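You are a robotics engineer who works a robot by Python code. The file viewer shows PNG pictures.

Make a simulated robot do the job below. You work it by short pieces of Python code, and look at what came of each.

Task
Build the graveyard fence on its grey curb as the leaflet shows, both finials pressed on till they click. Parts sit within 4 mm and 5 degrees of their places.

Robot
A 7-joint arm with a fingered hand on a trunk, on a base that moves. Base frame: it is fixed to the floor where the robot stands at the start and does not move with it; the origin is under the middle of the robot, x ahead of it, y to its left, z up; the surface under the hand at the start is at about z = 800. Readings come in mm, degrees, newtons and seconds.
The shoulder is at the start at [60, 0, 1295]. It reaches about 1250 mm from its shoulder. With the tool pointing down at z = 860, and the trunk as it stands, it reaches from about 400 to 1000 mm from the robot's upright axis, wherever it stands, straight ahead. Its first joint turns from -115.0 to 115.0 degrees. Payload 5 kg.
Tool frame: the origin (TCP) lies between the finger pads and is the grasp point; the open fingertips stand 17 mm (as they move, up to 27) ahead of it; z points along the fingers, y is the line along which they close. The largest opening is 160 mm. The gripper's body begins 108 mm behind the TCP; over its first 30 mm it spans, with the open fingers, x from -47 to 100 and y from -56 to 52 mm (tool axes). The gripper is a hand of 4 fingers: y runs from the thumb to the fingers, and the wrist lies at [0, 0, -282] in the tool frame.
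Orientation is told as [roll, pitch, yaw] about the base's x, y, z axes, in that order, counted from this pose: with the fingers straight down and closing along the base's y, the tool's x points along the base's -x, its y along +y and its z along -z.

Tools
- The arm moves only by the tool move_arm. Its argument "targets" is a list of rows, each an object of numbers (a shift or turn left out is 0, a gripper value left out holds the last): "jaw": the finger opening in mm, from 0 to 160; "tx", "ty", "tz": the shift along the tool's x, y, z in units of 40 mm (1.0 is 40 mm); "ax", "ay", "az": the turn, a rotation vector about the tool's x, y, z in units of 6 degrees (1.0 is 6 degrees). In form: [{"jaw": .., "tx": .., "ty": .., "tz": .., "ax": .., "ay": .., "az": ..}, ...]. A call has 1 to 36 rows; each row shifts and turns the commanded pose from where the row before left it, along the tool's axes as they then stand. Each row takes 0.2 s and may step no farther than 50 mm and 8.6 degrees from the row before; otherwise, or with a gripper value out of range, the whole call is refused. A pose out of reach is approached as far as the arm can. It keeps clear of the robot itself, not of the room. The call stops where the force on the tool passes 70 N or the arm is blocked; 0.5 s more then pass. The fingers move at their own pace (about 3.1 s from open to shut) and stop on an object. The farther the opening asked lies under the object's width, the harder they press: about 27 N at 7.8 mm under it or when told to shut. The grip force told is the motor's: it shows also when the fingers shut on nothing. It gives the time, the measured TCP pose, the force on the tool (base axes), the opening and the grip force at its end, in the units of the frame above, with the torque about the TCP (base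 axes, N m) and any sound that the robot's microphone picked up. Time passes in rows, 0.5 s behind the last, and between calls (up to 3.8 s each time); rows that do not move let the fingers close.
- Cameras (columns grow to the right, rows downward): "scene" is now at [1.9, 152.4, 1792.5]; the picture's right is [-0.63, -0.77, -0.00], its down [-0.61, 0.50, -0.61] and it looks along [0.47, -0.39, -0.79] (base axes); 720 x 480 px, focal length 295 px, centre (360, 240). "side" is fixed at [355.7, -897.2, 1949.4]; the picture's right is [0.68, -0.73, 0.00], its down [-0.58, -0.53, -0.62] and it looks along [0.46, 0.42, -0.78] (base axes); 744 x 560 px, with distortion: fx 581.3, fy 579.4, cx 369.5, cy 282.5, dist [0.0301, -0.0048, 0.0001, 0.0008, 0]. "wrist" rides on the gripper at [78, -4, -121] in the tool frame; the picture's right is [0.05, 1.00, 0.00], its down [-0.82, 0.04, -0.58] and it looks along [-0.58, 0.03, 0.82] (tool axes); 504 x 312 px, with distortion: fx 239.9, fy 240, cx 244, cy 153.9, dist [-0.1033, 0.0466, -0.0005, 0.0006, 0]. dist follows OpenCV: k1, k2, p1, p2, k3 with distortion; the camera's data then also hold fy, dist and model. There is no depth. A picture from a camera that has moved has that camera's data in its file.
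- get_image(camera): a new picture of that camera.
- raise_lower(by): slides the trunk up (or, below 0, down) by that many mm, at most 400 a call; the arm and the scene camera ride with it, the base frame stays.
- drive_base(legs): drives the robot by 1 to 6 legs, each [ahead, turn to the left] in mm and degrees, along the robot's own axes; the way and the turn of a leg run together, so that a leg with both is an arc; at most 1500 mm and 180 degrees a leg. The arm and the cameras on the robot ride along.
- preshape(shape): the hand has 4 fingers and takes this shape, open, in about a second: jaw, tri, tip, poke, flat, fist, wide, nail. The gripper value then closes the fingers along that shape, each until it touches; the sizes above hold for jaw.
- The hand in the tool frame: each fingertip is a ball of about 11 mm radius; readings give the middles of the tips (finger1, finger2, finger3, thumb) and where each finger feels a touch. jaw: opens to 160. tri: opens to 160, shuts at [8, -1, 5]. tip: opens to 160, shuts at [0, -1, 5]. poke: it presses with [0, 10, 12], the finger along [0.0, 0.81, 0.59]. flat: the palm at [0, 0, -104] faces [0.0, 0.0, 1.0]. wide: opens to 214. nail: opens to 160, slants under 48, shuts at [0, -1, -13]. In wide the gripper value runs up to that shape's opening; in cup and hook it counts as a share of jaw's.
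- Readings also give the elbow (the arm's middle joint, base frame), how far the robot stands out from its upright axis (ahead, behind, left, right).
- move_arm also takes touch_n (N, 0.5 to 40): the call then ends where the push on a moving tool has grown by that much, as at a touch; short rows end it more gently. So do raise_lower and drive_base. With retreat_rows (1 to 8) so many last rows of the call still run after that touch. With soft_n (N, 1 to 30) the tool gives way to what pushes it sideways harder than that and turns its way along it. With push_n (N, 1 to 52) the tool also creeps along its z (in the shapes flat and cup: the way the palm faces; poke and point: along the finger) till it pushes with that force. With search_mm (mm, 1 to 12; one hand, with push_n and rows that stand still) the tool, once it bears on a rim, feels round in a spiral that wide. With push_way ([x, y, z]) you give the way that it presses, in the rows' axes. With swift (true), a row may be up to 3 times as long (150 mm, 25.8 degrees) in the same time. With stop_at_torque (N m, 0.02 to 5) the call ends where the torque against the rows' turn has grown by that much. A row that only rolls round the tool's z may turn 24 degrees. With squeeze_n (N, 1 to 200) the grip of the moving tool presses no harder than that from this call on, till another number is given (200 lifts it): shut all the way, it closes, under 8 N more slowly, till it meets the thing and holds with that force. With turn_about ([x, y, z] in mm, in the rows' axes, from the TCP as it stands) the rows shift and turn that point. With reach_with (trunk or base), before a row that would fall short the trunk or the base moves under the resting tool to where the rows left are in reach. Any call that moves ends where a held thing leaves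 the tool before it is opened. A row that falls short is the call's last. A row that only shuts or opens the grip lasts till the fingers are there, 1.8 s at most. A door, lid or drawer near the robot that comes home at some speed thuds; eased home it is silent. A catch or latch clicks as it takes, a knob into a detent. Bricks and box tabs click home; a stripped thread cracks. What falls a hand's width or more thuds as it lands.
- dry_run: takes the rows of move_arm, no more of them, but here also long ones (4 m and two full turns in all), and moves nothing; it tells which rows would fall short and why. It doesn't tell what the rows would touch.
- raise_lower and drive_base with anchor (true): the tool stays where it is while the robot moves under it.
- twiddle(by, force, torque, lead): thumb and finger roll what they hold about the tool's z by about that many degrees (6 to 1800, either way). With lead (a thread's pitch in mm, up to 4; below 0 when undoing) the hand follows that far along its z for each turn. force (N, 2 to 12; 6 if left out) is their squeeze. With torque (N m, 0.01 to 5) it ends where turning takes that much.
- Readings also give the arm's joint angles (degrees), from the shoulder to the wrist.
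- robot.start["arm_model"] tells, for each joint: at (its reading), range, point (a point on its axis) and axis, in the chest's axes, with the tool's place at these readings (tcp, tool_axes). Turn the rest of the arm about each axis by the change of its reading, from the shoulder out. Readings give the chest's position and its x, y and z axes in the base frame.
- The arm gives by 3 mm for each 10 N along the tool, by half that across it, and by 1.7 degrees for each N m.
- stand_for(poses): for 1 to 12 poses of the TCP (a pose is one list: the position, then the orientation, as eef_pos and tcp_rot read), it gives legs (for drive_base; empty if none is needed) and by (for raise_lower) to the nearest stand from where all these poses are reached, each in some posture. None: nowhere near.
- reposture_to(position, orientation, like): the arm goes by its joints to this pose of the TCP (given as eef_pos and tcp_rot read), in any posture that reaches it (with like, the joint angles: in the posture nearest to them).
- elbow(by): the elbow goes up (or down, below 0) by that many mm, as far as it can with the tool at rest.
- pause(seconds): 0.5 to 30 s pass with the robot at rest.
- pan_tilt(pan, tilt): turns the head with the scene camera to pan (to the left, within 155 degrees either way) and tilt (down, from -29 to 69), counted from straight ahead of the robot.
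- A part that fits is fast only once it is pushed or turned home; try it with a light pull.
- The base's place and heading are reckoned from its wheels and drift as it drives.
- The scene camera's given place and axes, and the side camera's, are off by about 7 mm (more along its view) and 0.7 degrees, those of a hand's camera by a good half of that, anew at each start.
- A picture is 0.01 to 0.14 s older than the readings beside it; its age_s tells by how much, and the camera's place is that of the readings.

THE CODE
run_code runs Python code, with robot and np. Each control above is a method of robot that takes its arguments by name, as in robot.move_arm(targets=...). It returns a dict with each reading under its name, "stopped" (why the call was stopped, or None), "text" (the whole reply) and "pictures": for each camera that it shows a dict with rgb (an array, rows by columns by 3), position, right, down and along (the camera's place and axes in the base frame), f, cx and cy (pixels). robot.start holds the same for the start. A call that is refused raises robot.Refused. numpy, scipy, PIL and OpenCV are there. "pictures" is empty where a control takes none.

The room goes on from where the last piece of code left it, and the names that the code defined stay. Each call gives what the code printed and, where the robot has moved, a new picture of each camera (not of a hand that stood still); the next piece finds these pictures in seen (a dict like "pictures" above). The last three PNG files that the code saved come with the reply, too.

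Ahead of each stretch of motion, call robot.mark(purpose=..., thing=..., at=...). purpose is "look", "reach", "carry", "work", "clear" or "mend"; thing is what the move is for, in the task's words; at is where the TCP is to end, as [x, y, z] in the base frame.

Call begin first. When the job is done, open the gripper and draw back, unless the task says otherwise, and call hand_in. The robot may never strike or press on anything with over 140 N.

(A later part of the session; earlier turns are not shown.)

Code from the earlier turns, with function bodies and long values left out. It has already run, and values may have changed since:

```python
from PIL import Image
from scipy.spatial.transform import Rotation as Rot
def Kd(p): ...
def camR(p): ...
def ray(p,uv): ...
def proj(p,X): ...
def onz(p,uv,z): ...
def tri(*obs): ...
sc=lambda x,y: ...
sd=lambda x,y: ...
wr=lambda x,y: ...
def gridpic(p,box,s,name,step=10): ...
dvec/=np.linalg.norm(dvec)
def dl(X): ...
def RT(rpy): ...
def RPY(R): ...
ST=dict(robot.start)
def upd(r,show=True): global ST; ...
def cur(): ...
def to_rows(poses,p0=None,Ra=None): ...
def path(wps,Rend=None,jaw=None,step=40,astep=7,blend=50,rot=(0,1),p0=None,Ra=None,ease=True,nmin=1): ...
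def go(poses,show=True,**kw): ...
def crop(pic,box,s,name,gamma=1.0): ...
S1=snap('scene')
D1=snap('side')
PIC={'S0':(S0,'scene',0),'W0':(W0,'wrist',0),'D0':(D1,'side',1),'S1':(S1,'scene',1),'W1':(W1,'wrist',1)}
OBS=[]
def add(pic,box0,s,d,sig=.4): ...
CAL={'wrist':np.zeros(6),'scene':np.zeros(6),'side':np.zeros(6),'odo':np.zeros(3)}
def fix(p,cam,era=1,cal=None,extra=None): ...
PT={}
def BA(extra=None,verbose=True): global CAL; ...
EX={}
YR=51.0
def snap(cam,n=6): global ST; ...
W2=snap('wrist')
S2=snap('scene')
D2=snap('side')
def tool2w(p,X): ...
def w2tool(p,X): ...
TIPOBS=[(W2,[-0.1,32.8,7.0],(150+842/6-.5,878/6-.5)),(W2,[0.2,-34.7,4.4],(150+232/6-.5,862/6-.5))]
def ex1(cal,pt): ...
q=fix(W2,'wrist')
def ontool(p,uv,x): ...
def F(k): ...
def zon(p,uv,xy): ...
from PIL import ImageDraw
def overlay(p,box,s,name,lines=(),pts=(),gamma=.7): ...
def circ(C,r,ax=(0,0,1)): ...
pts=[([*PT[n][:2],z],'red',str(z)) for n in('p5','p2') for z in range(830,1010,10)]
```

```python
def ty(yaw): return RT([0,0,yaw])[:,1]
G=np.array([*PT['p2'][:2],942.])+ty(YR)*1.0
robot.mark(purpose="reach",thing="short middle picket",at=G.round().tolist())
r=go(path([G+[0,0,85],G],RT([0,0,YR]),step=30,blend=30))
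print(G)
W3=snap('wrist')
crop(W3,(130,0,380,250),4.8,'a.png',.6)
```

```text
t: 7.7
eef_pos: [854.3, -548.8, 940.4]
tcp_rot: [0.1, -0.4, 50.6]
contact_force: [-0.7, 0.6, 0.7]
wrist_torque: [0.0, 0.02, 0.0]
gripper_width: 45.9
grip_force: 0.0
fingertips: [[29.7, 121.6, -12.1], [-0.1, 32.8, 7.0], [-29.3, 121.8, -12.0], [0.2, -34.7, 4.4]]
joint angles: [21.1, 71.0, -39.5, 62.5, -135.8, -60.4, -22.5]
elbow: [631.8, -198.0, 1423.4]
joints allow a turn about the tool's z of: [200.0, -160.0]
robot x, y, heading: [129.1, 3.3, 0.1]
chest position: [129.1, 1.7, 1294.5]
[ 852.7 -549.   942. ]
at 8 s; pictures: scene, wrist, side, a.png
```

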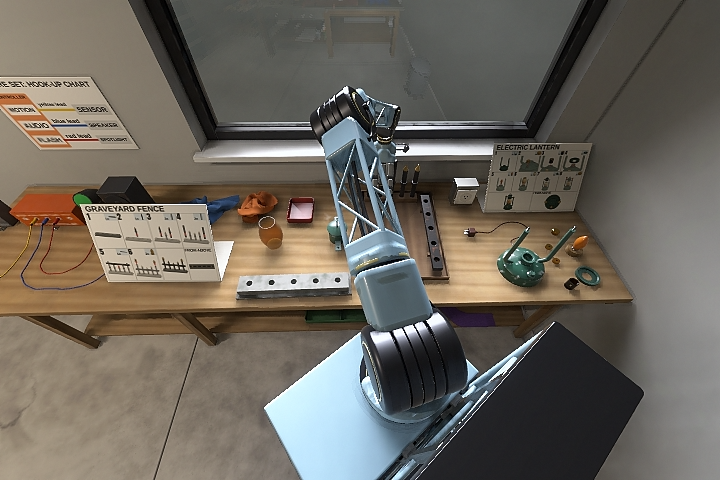

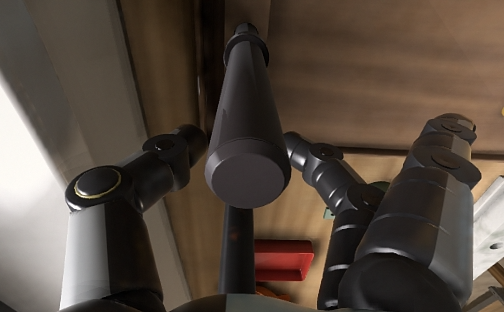

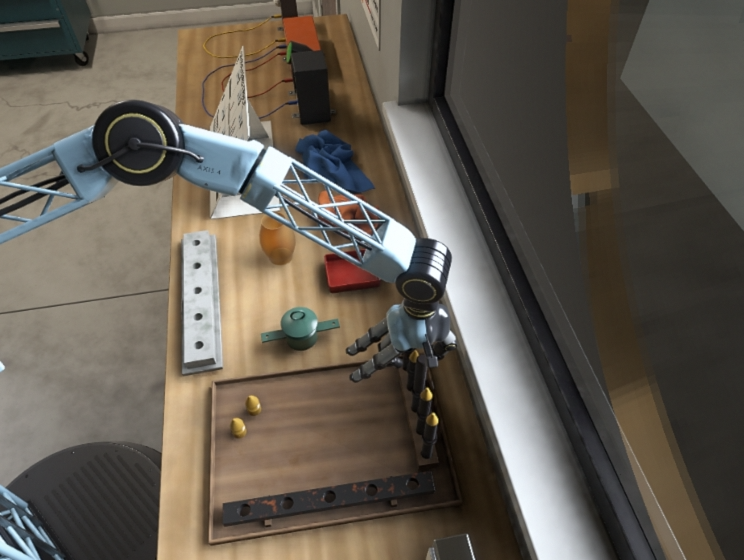

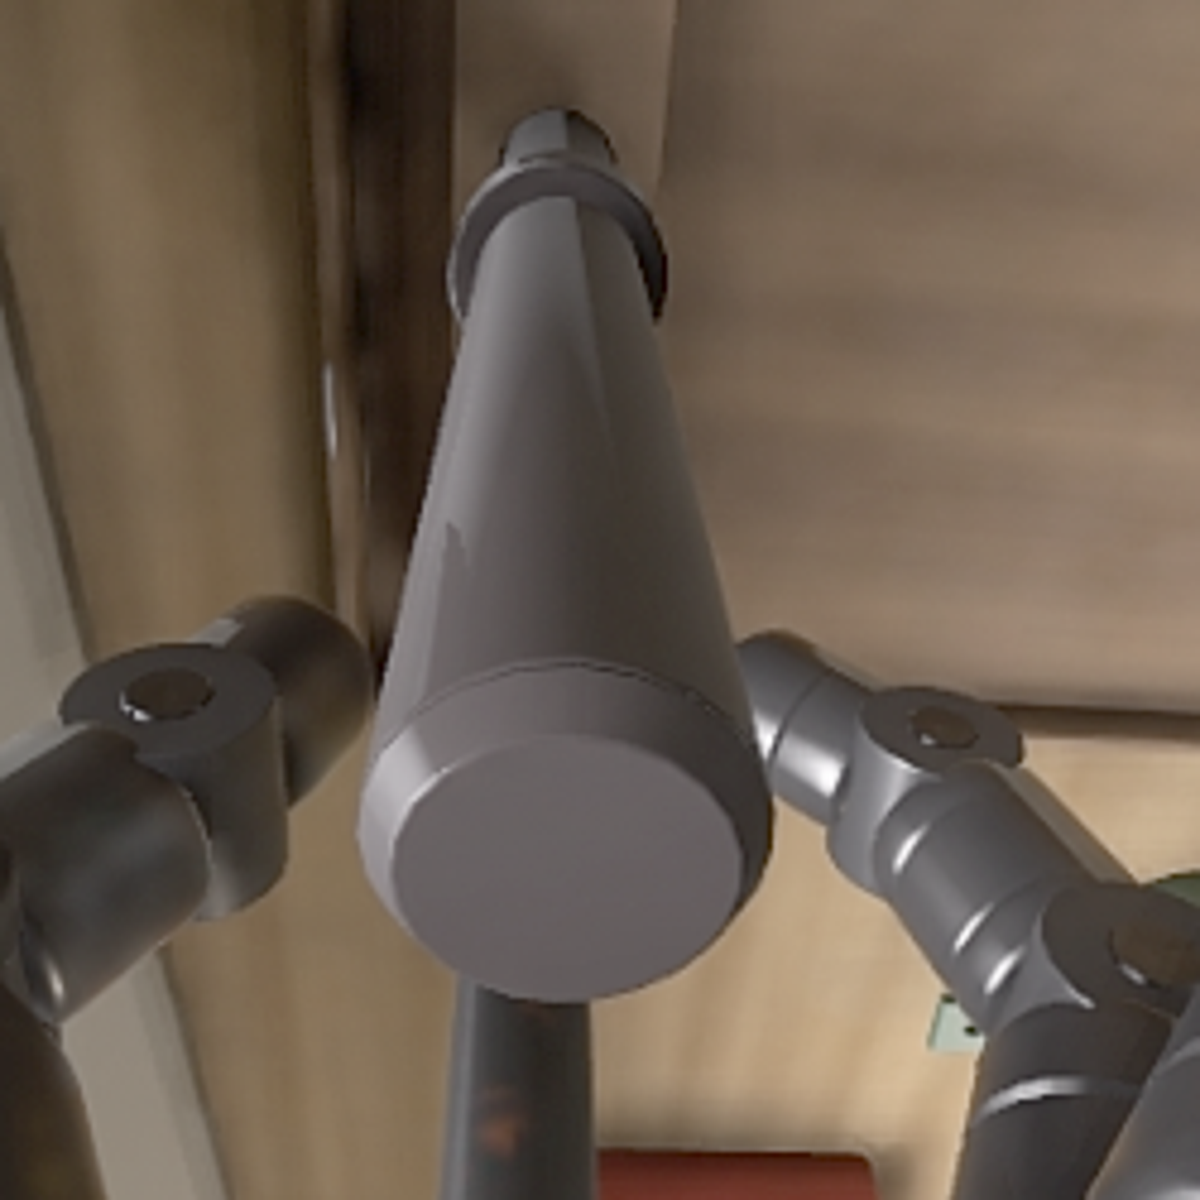

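```python
def fitcirc(xy):
    A=np.c_[2*xy,np.ones(len(xy))]; s=np.linalg.lstsq(A,(xy**2).sum(1),rcond=None)[0]; r=np.sqrt(s[2]+s[0]**2+s[1]**2)
    return s[:2],r,np.linalg.norm(xy-s[:2],axis=1)-r
def circ_from(p,uvs,z):
    X=np.array([onz(p,uv,z) for uv in uvs]); c,r,e=fitcirc(X[:,:2]); return np.array([*c,z]),r,e
PIC['W3']=(W3,'wrist',1)
uvs=[(130+x/4.8-.5,y/4.8-.5) for x,y in [(392,868),(742,870),(567,733),(567,1002),(440,776),(692,775),(440,958),(695,960)]]
q=fix(W3,'wrist'); C,rad,e=circ_from(q,uvs,1026.6); print(C,rad,e)
OBS.append(('W3','p3',proj(q,C)[0],.6))
BA(ex1)
print(circ_from(F('W3'),uvs,PT['p3'][2]))
print('p2 in tool',w2tool(W3,[*PT['p2'][:2],936]),'p3',w2tool(W3,PT['p3']))
```

```text
[ 821.6 -587.3 1026.6] 8.460768675107726 [-0.1 -0.2  0.2  0.2  0.  -0.1 -0.1  0. ]
{'wrist': [1.99, -2.35, -9.17, 0.2, -0.34, 0.66], 'scene': [-0.01, -1.42, 12.57, 0.18, -0.02, 0.91], 'side': [-0.84, 1.81, 0.6, -0.11, 0.29, -0.39], 'odo': [-0.55, 1.35, -0.1]}
S0 rms 0.16 {}
W0 rms 0.21 {}
D0 rms 0.19 {}
S1 rms 0.14 {}
W1 rms 0.19 {}
W2 rms 0.12 {}
W3 rms 0.07 {}
curbc [ 610.  -181.4  838.3] [ 591.1 -235.7  838.3]
curbc2 [ 557.  -144.5  840.1] [ 526.7 -231.9  840.1]
curbc3 [840.4 139.7 840.5] [ 572.9 -630.5  840.5]
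f1 [ 596.9 -330.5  865.8] [ 673.3 -110.6  865.8]
f2 [ 544.9 -345.1  864.7] [641.5 -66.9 864.7]
h1 [792.7 126.2 842.1] [ 543.9 -590.4  842.1]
h2 [746.3  61.7 842.1] [ 547.4 -511.   842.1]
h3 [699.8  -2.8 842.1] [ 550.9 -431.5  842.1]
h4 [653.3 -67.3 842.1] [ 554.4 -352.1  842.1]
h5 [ 606.8 -131.8  842.1] [ 557.9 -272.6  842.1]
p1 [ 884.  -510.7 1027. ] [1010.2 -147.1 1027. ]
p2 [ 852.9 -549.5  977.2] [1009.9  -97.4  977.2]
p3 [ 822.  -587.6 1026.7] [1009.2  -48.3 1026.7]
p4 [ 790.9 -626.4 1004.9] [1008.9    1.3 1004.9]
p5 [ 759.  -665.3 1006.3] [1008.    51.6 1006.3]
r1 [ 444.1 -484.8  835.6] [649.  105.2 835.6]
r2 [ 506.3 -534.6  835.6] [728.7 105.8 835.6]
r3 [ 568.4 -584.5  835.6] [808.3 106.4 835.6]
r4 [ 630.6 -634.4  835.6] [888.  107.  835.6]
r5 [ 692.8 -684.2  835.6] [967.7 107.6 835.6]
rc1 [ 402.9 -473.1  832. ] [609.4 121.6 832. ]
rc2 [ 424.5 -446.4  834.5] [609.9  87.2 834.5]
rc3 [ 711.2 -723.9  835.6] [1006.8  127.3  835.6]
rc4 [ 733.3 -696.4  838.6] [1007.1   92.   838.6]
trayFL [ 574.5 -214.3  814.4] [ 583.7 -188.   814.4]
(array([ 821.9, -587.6, 1026.7]), np.float64(8.457311812530767), array([-0.1, -0.2,  0.2,  0.2,  0.1, -0.1, -0.1,  0.1]))
p2 in tool [1.4 0.6 4.4] p3 [ 49.9   0.5 -86.7]
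at 8 s; pictures: none, as the robot has not moved
```

```python
def integ(p,R,rows):
    for w in rows:
        p=p+R@np.array([w.get(k,0) for k in('tx','ty','tz')])*40
        R=R@Rot.from_rotvec(np.array([w.get(k,0) for k in('ax','ay','az')])*6,degrees=True).as_matrix()
    return p,R
CMD=integ(np.array([862,-554,1068.]),RT([0,0,YR]),to_rows([(G,RT([0,0,YR]),None)],*W2['tcp']))
print(CMD[0],RPY(CMD[1]))
def go(poses,show=True,**kw):
    global CMD
    rows=to_rows(poses,*CMD)
    r=upd(robot.move_arm(targets=rows,**kw),show)
    if r['stopped'] or 'push_n' in kw or 'soft_n' in kw: CMD=cur()
    else: CMD=(np.array(poses[-1][0],float),poses[-1][1])
    if show: print('stopped',r['stopped'],'| meas-cmd',cur()[0]-CMD[0])
    return r
def P_(wps,Rend=None,**kw): return path(wps,Rend,p0=CMD[0],Ra=CMD[1],**kw)
def hold(jaw=None,n=1): return [(CMD[0],CMD[1],jaw)]*n
G=np.array([*PT['p2'][:2],941.])+ty(YR)*0.8
robot.mark(purpose="reach",thing="short middle picket",at=G.round().tolist())
r=go([(G,RT([0,0,YR]),30),(G,RT([0,0,YR]),0),(G,RT([0,0,YR]),0)])
```

```text
[ 855.6 -547.5  939.5] [ 0.  -0.3 50.9]
t: 9.9
eef_pos: [849.7, -552.1, 942.2]
tcp_rot: [0.2, 0.1, 51.1]
contact_force: [0.6, 0.4, 0.2]
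mean force: [-0.12, 0.14, -0.29]
wrist_torque: [0.04, 0.03, 0.01]
gripper_width: 18.7
grip_force: 27.0
fingertips: [[30.2, 106.8, -1.1], [0.5, 16.3, 4.5], [-30.1, 107.7, -0.9], [-0.2, -21.6, 2.8]]
touch: [-, [-0.6, 8.9, 5.4], -, [-2.0, -12.0, 2.3]]
joint angles: [21.0, 70.8, -39.7, 62.9, -136.1, -60.3, -23.1]
elbow: [626.4, -196.1, 1428.7]
joints allow a turn about the tool's z of: [200.0, -160.0]
robot x, y, heading: [129.1, 3.3, -0.0]
chest position: [129.1, 1.6, 1294.5]
stopped None | meas-cmd [-2.6 -3.1  1.2]
at 10 s; pictures: scene, wrist, side
```

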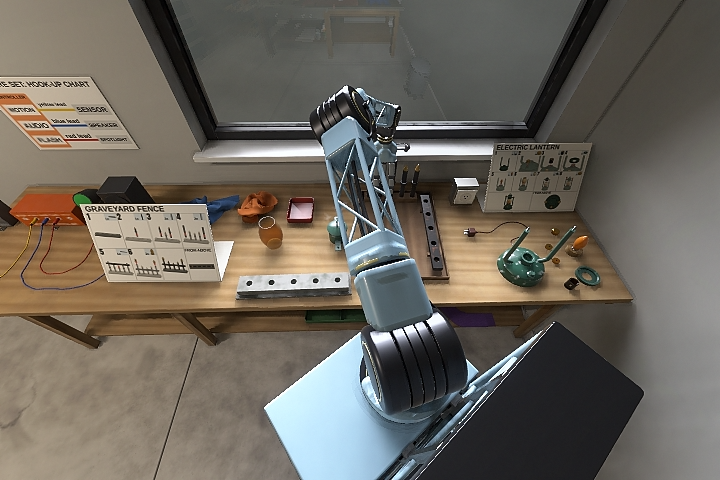

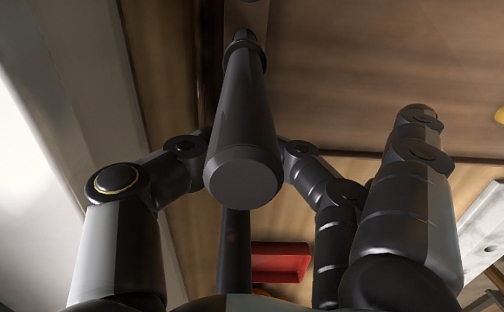

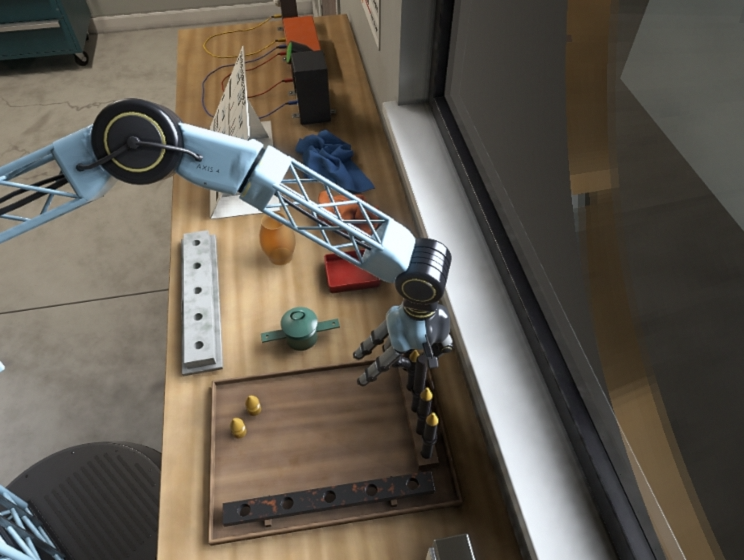

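```python
W4=snap('wrist')
print(W3['position'],W4['position'])
overlay(fix(W4,'wrist'),(180,0,310,230),5,'a.png',lines=[(circ(PT['p3'],8.4),'red'),(circ([*PT['p3'][:2],912],14),'lime'),(circ([*PT['p3'][:2],830],10),'lime')],gamma=.5)
overlay(F('W3'),(180,0,310,230),5,'b.png',lines=[(circ(PT['p3'],8.4),'red'),(circ([*PT['p3'][:2],912],14),'lime'),(circ([*PT['p3'][:2],830],10),'lime')],gamma=.5)
print(w2tool(W4,[*PT['p2'][:2],936]))
for i in range(3): print(robot.get_image(camera='wrist')['text'].split('touch')[1].split('\n')[0])
```

```text
[ 806.5 -613.8 1061.2] [ 803.4 -614.7 1063.9]
[-4.1 -0.9  6.2]
Traceback (most recent call last):
  File "code15", line 7, in <module>
    for i in range(3): print(robot.get_image(camera='wrist')['text'].split('touch')[1].split('\n')[0])
                             ~~~~~~~~~~~~~~~~~~~~~~~~~~~~~~~~~~~~~~~~~~~~~~~~~~~~~~^^^
IndexError: list index out of range
at 10 s; pictures: a.png, b.png
```

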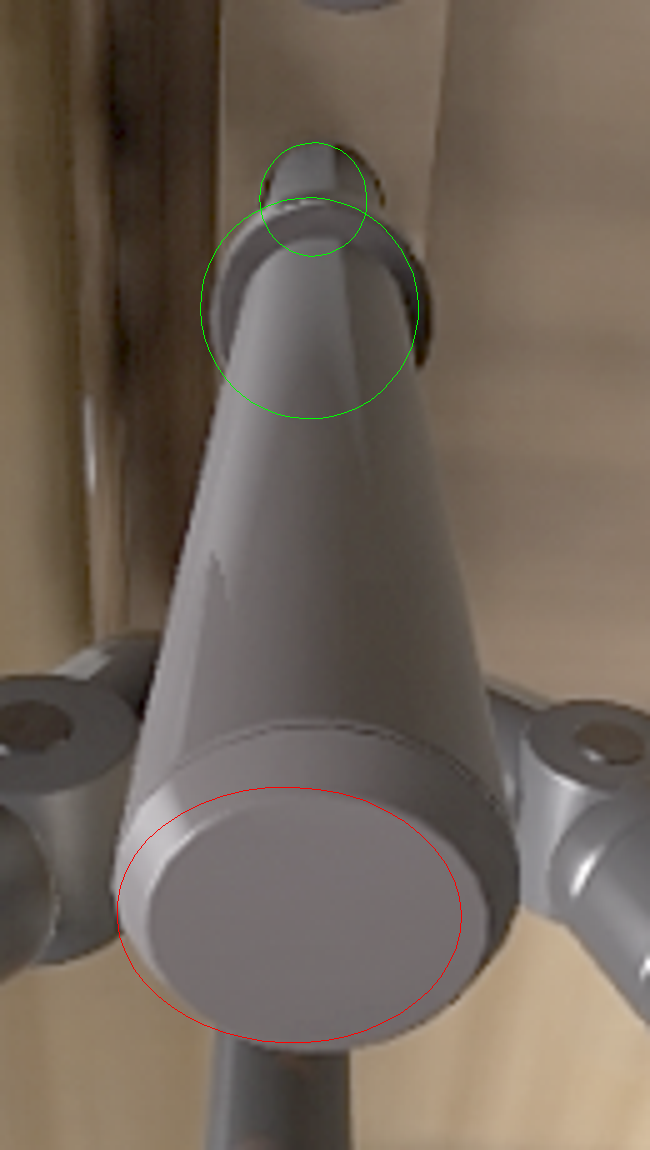

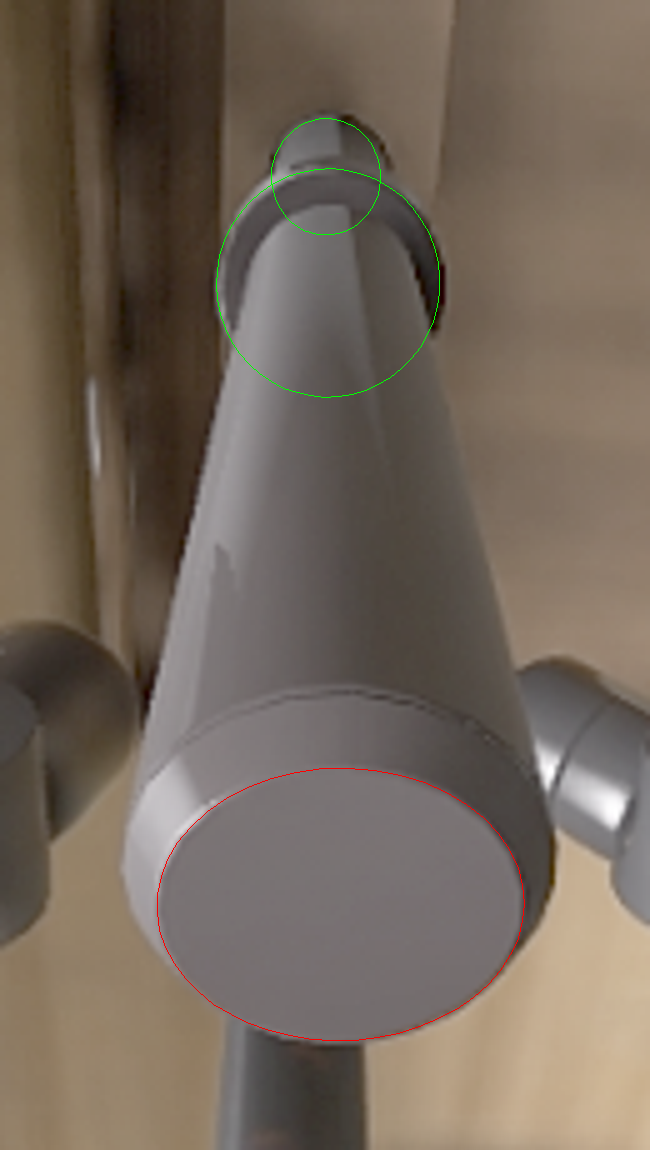

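```python
YC=54.2
H=np.array([*PT['h3'][:2],1012.])
robot.mark(purpose="carry",thing="short middle picket",at=[700,-3,977])
p0=CMD[0]
ps=[(p0+[0,0,z],CMD[1],None) for z in(6,18,36)]
ps+=path([p0+[0,0,130]-dvec*25,H+[0,0,65],H],RT([0,0,YC]),p0=ps[-1][0],Ra=CMD[1],step=42,blend=[70,55],rot=(.25,.85))
r=go(ps)
W5=snap('wrist');S5=snap('scene');D5=snap('side')
crop(W5,(170,0,330,200),6,'a.png',.7)
crop(D5,(150,190,300,380),6,'b.png',.8)
crop(S5,(225,190,365,310),8,'c.png',.8)
```

```text
t: 14.6
eef_pos: [697.9, -7.4, 1011.7]
tcp_rot: [0.2, 0.1, 54.3]
contact_force: [-0.7, -0.2, -0.8]
wrist_torque: [0.01, 0.02, 0.0]
gripper_width: 18.7
grip_force: 26.9
fingertips: [[29.3, 108.8, -2.3], [0.5, 16.3, 4.5], [-29.4, 108.9, -2.8], [-0.2, -21.6, 2.8]]
touch: [-, [-0.9, 8.6, 5.0], -, [-2.1, -11.6, 3.1]]
joint angles: [-32.8, 37.7, -40.0, 126.7, -132.3, -32.1, -8.2]
elbow: [486.0, 156.2, 1668.2]
joints allow a turn about the tool's z of: [200.0, -190.0]
robot x, y, heading: [129.1, 3.3, 0.1]
chest position: [129.0, 2.1, 1294.6]
stopped None | meas-cmd [-1.9 -4.6 -0.3]
at 15 s; pictures: scene, wrist, side, a.png, b.png, c.png
```

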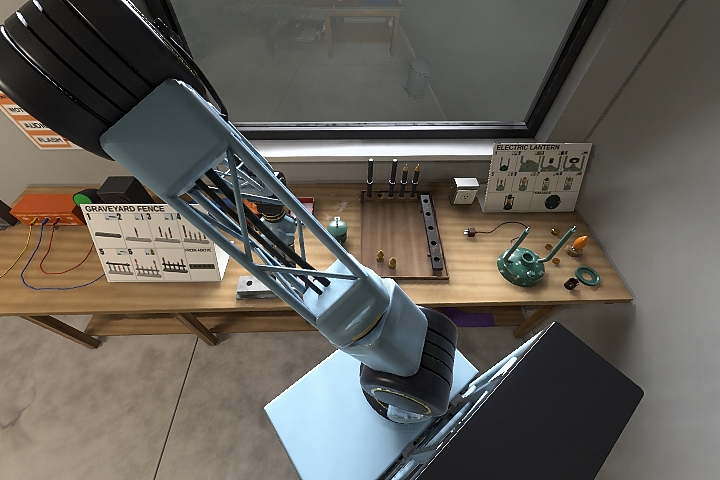

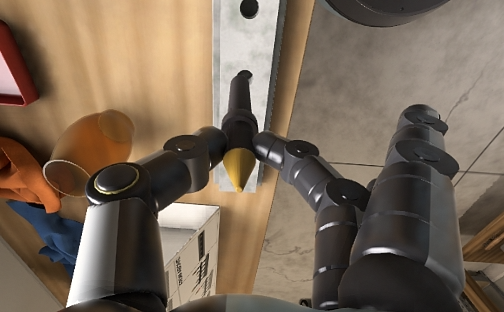

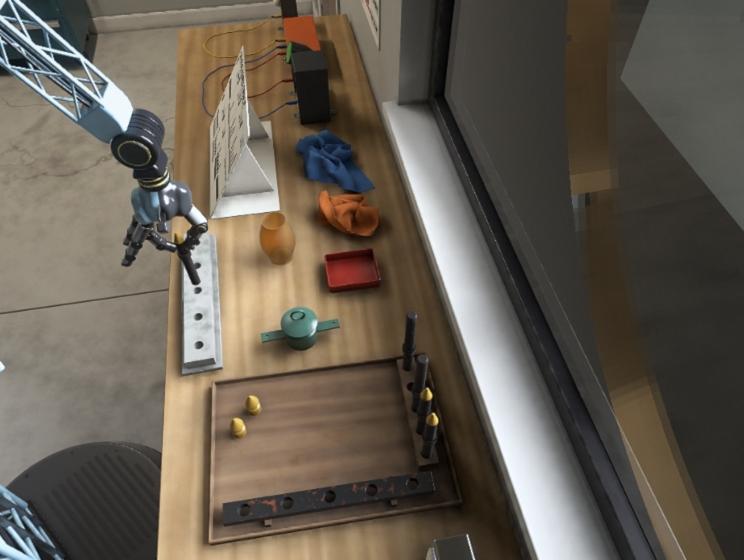

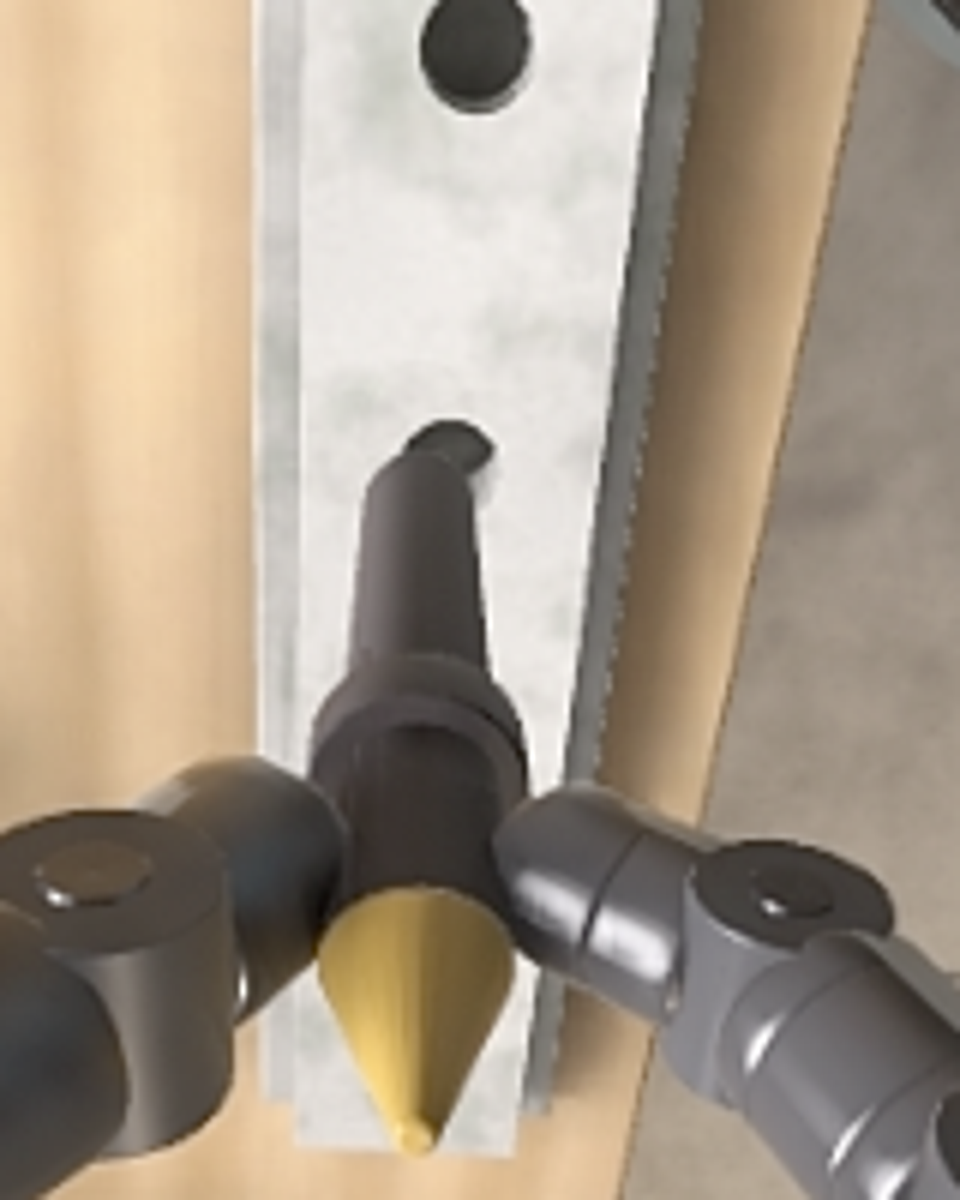

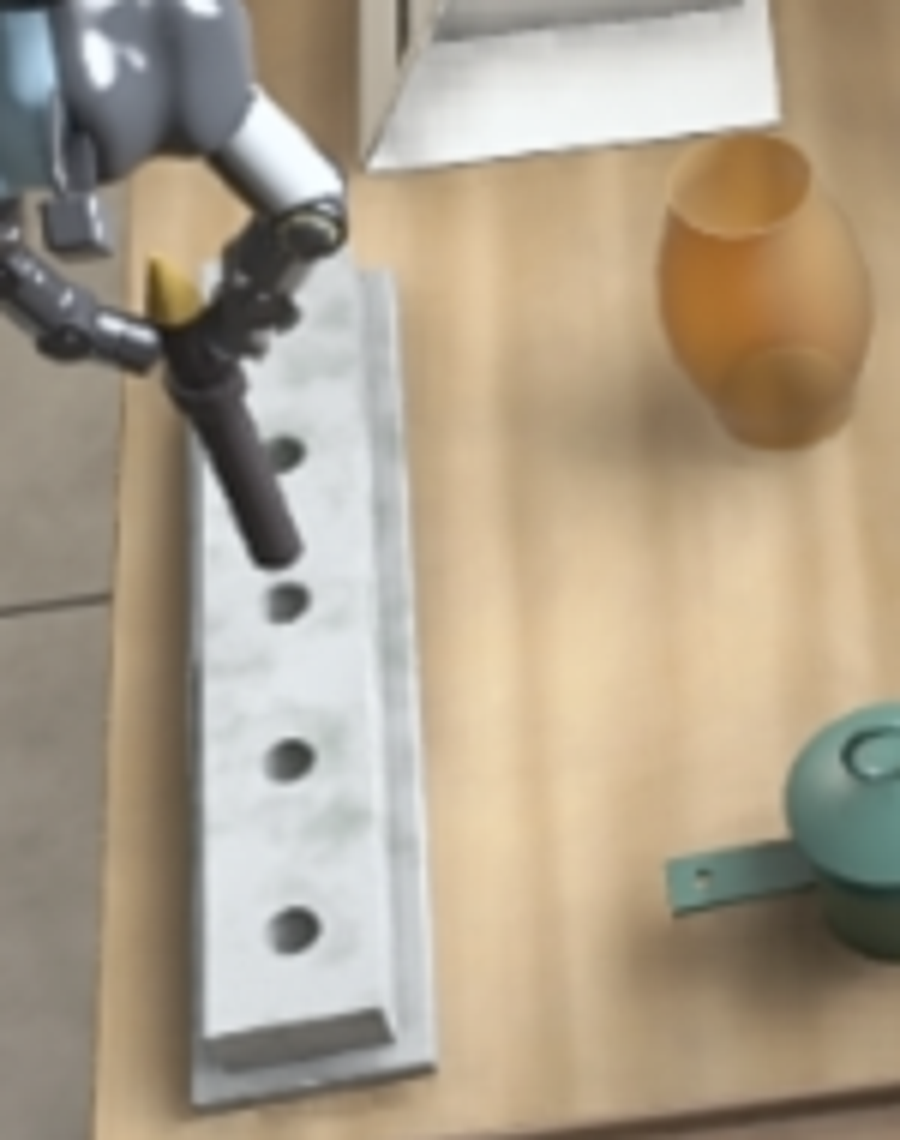

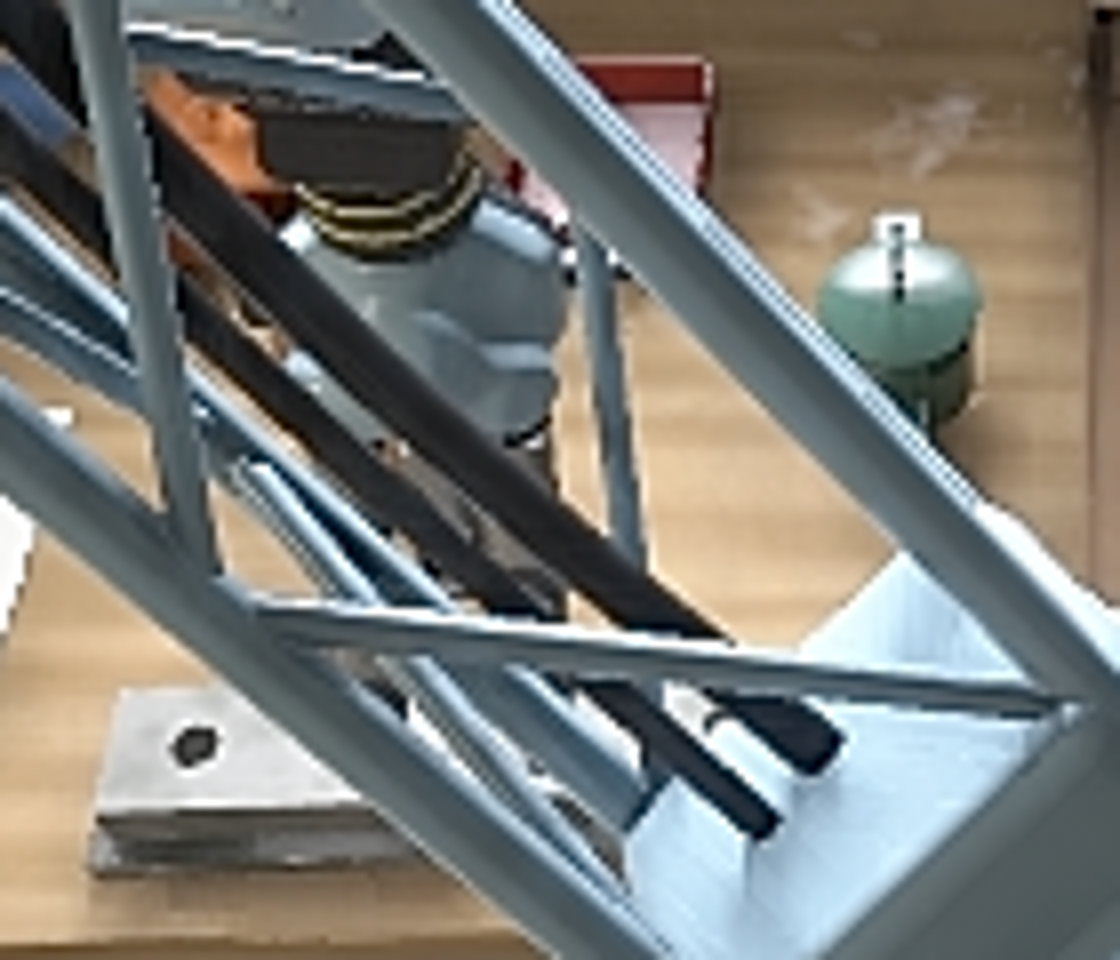

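```python
PIC['W5']=(W5,'wrist',1);PIC['S5']=(S5,'scene',1)
U=lambda b,s,L:[(b[0]+x/s-.5,b[1]+y/s-.5) for x,y in L]
q=fix(W5,'wrist')
C4,r4,e=circ_from(q,U((170,0),6,[(419,48),(533,52),(476,114),(436,94),(517,95),(432,5),(522,8)]),842);print(C4,r4,e)
C3,r3,e=circ_from(q,U((170,0),6,[(450,419),(495,455),(482,432),(418,432),(404,450),(490,485)]),842);print(C3,r3,e)
OBS.append(('W5','h4',proj(q,C4)[0],.4));OBS.append(('W5','h3',proj(q,C3)[0],.6))
add('W5',(170,0),6,{'curbc3':(297,1146)})
BA(ex1)
q=F('W5');d=fix(D5,'side')
tip,e=tri((q,U((170,0),6,[(412,1137)])[0]),(d,U((150,190),6,[(156,263)])[0]));print('tip',w2tool(W5,tip),e)
foot,e=tri((q,U((170,0),6,[(419,503)])[0]),(d,U((150,190),6,[(277,548)])[0]));print('foot',w2tool(W5,foot),foot,e)
crop(W5,(215,55,270,125),16,'a.png',.7)
crop(D5,(170,225,215,305),14,'b.png',.8)
```

```text
[653.2 -60.9 842. ] 10.502153167982303 [-0.1 -0.2  0.2 -0.2  0.1  0.2  0. ]
[698.    1.9 842. ] 9.685937297004436 [-0.   0.1  0.1 -0.2  0.2 -0.1]
{'wrist': [2.11, -2.27, -10.51, 0.12, -0.24, 0.73], 'scene': [-2.18, 0.94, 1.56, 0.23, -0.07, 0.98], 'side': [0.31, 3.03, -4.08, -0.19, 0.38, -0.33], 'odo': [-1.14, 1.46, -0.09]}
S0 rms 0.19 {}
W0 rms 0.22 {}
D0 rms 0.20 {}
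S1 rms 0.14 {}
W1 rms 0.19 {}
W2 rms 0.17 {}
W3 rms 0.11 {}
W5 rms 0.44 {'h3': [-0.2, 1.0]}
curbc [ 609.1 -178.1  834.6] [ 588.3 -237.8  834.6]
curbc2 [ 555.7 -140.8  836.2] [ 523.4 -233.9  836.2]
curbc3 [841.1 146.7 837. ] [ 569.1 -636.5  837. ]
f1 [ 595.6 -329.1  863.9] [ 671.4 -110.9  863.9]
f2 [ 543.7 -343.4  861.7] [639.5 -67.5 861.7]
h1 [793.1 132.9 838. ] [ 540.  -595.9  838. ]
h2 [746.3  67.8 838. ] [ 543.7 -515.8  838. ]
h3 [699.6   2.7 837.9] [ 547.3 -435.7  837.9]
h4 [652.8 -62.5 837.9] [ 551.  -355.6  837.9]
h5 [ 606.1 -127.6  837.9] [ 554.7 -275.5  837.9]
p1 [ 884.6 -510.  1026.1] [1010.3 -148.1 1026.1]
p2 [ 853.2 -549.4  976.2] [1010.1  -97.7  976.2]
p3 [ 821.8 -588.  1027.2] [1009.3  -47.9 1027.2]
p4 [ 790.8 -626.7 1004.5] [1009.     1.6 1004.5]
p5 [ 758.8 -665.8 1006. ] [1008.2   52.2 1006. ]
r1 [ 442.5 -485.3  835.6] [648.1 106.6 835.6]
r2 [ 504.9 -535.2  835.6] [728.  107.1 835.6]
r3 [ 567.3 -585.1  835.5] [807.8 107.6 835.5]
r4 [ 629.6 -635.   835.5] [887.7 108.1 835.5]
r5 [ 692.  -685.   835.5] [967.6 108.6 835.5]
rc1 [ 401.  -474.1  832.9] [608.5 123.5 832.9]
rc2 [ 422.7 -447.3  835.3] [608.9  89.  835.3]
rc3 [ 710.8 -724.7  835.1] [1007.   128.2  835.1]
rc4 [ 732.9 -697.1  838. ] [1007.3   92.8  838. ]
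trayFL [ 573.5 -211.2  810.6] [ 581.  -189.7  810.6]
tip [ -5.5   1.8 -30.2] [1.5, 1.5]
foot [ -3.2  -1.8 133.9] [700.8  -5.8 877.8] [0.2, 0.2]
at 15 s; pictures: a.png, b.png
```

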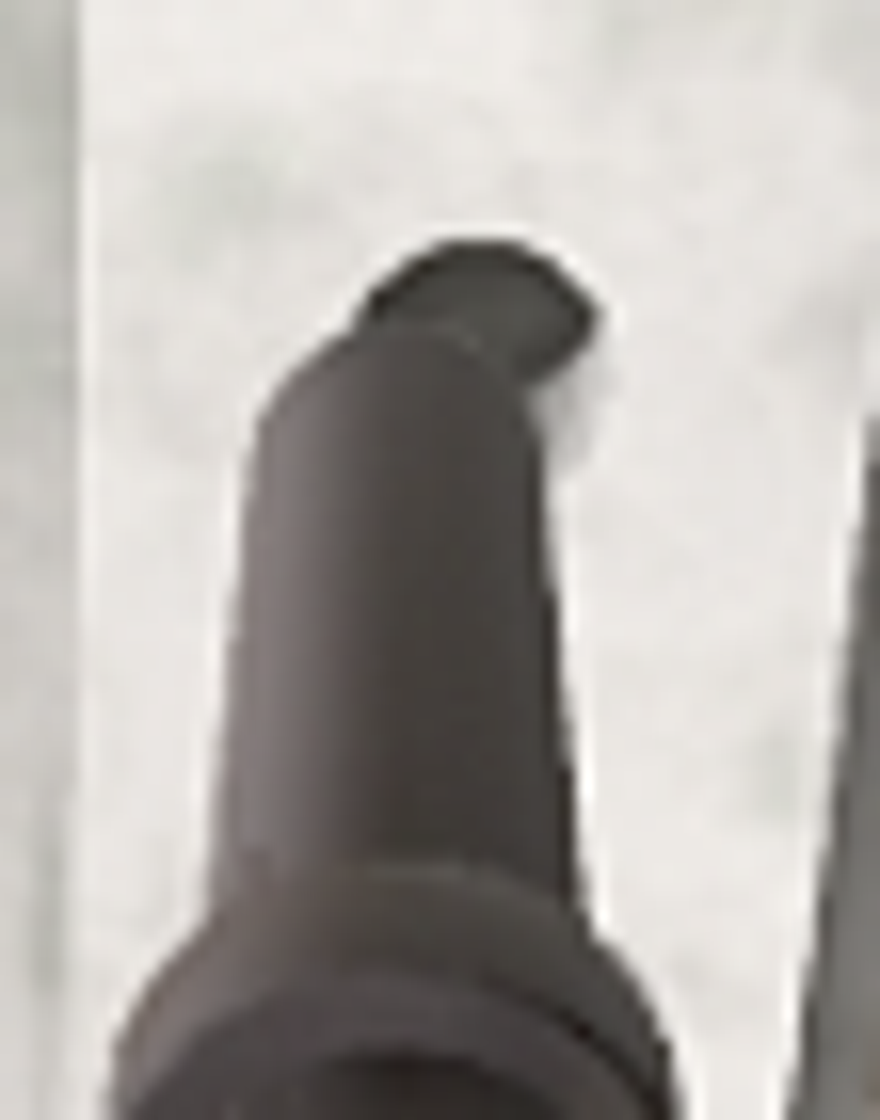

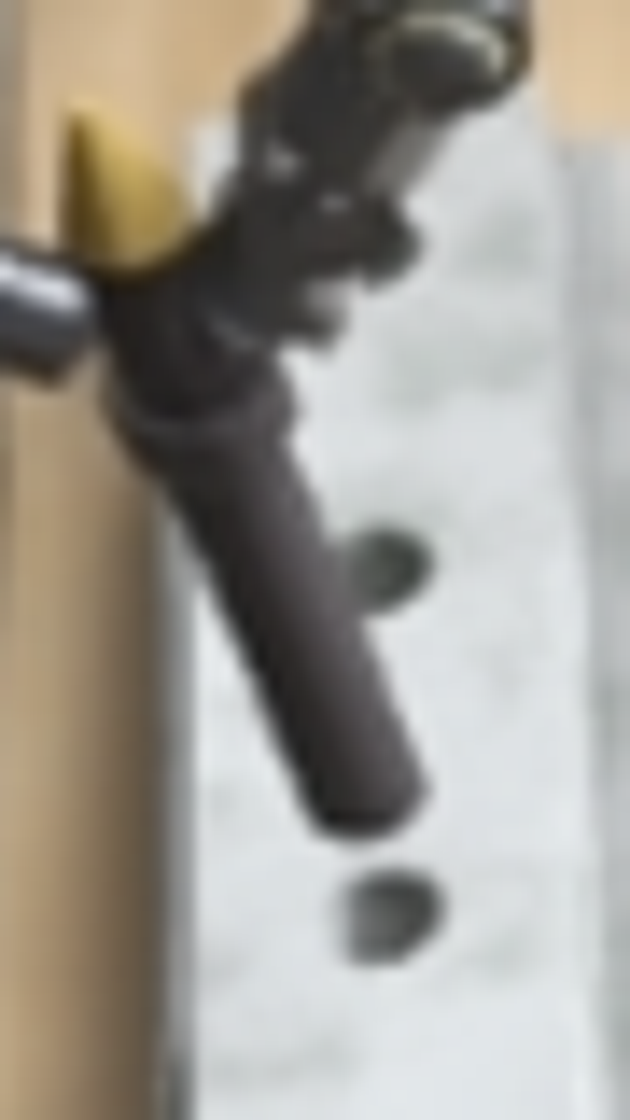

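```python
add('W5',(215,55),16,{'h3':(478,370)})
BA(ex1,verbose=False)
q=F('W5');d=fix(D5,'side')
foot,e=tri((q,U((215,55),16,[(398,460)])[0]),(d,U((170,225),14,[(366,790)])[0]));print('foot',w2tool(W5,foot),foot,e,PT['h3'],PT['h4'])
dl_=PT['h3']+[0,0,8]-foot;print(dl_)
def resync(k=.7):
    global CMD
    p,R=cur(); rv=Rot.from_matrix(CMD[1].T@R).as_rotvec()
    CMD=(CMD[0]+k*(p-CMD[0]),CMD[1]@Rot.from_rotvec(rv*k*.5).as_matrix())
resync()
T=CMD[0]+dl_
r=go([(CMD[0]+dl_*[.6,.6,.4],CMD[1],None),(CMD[0]+dl_*[.95,.95,.8],CMD[1],None),(T,CMD[1],None)])
W6=snap('wrist');D6=snap('side')
crop(W6,(215,55,270,125),16,'a.png',.7)
crop(D6,(170,225,215,305),14,'b.png',.8)
crop(W6,(170,0,330,200),6,'c.png',.7)
```

```text
foot [ -3.2  -1.7 134.2] [700.7  -5.7 877.5] [0.1, 0.1] [699.5   2.7 837.9] [652.8 -62.4 837.9]
[ -1.2   8.4 -31.6]
t: 15.5
eef_pos: [697.7, 4.5, 979.6]
tcp_rot: [0.2, 0.1, 54.3]
contact_force: [1.4, 0.6, -0.1]
wrist_torque: [0.03, -0.04, -0.02]
gripper_width: 18.7
grip_force: 27.2
fingertips: [[29.3, 108.8, -2.3], [0.5, 16.3, 4.5], [-29.4, 108.9, -2.8], [-0.2, -21.6, 2.8]]
touch: [-, [-1.1, 8.5, 4.7], -, [-2.1, -11.5, 2.8]]
joint angles: [-31.0, 40.5, -36.2, 126.4, -128.3, -29.4, -10.4]
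elbow: [504.3, 159.2, 1653.1]
joints allow a turn about the tool's z of: [200.0, -190.0]
robot x, y, heading: [129.1, 3.3, -0.0]
chest position: [129.0, 1.9, 1294.6]
stopped None | meas-cmd [ 0.4  2.1 -0.6]
at 16 s; pictures: scene, wrist, side, a.png, b.png, c.png
```

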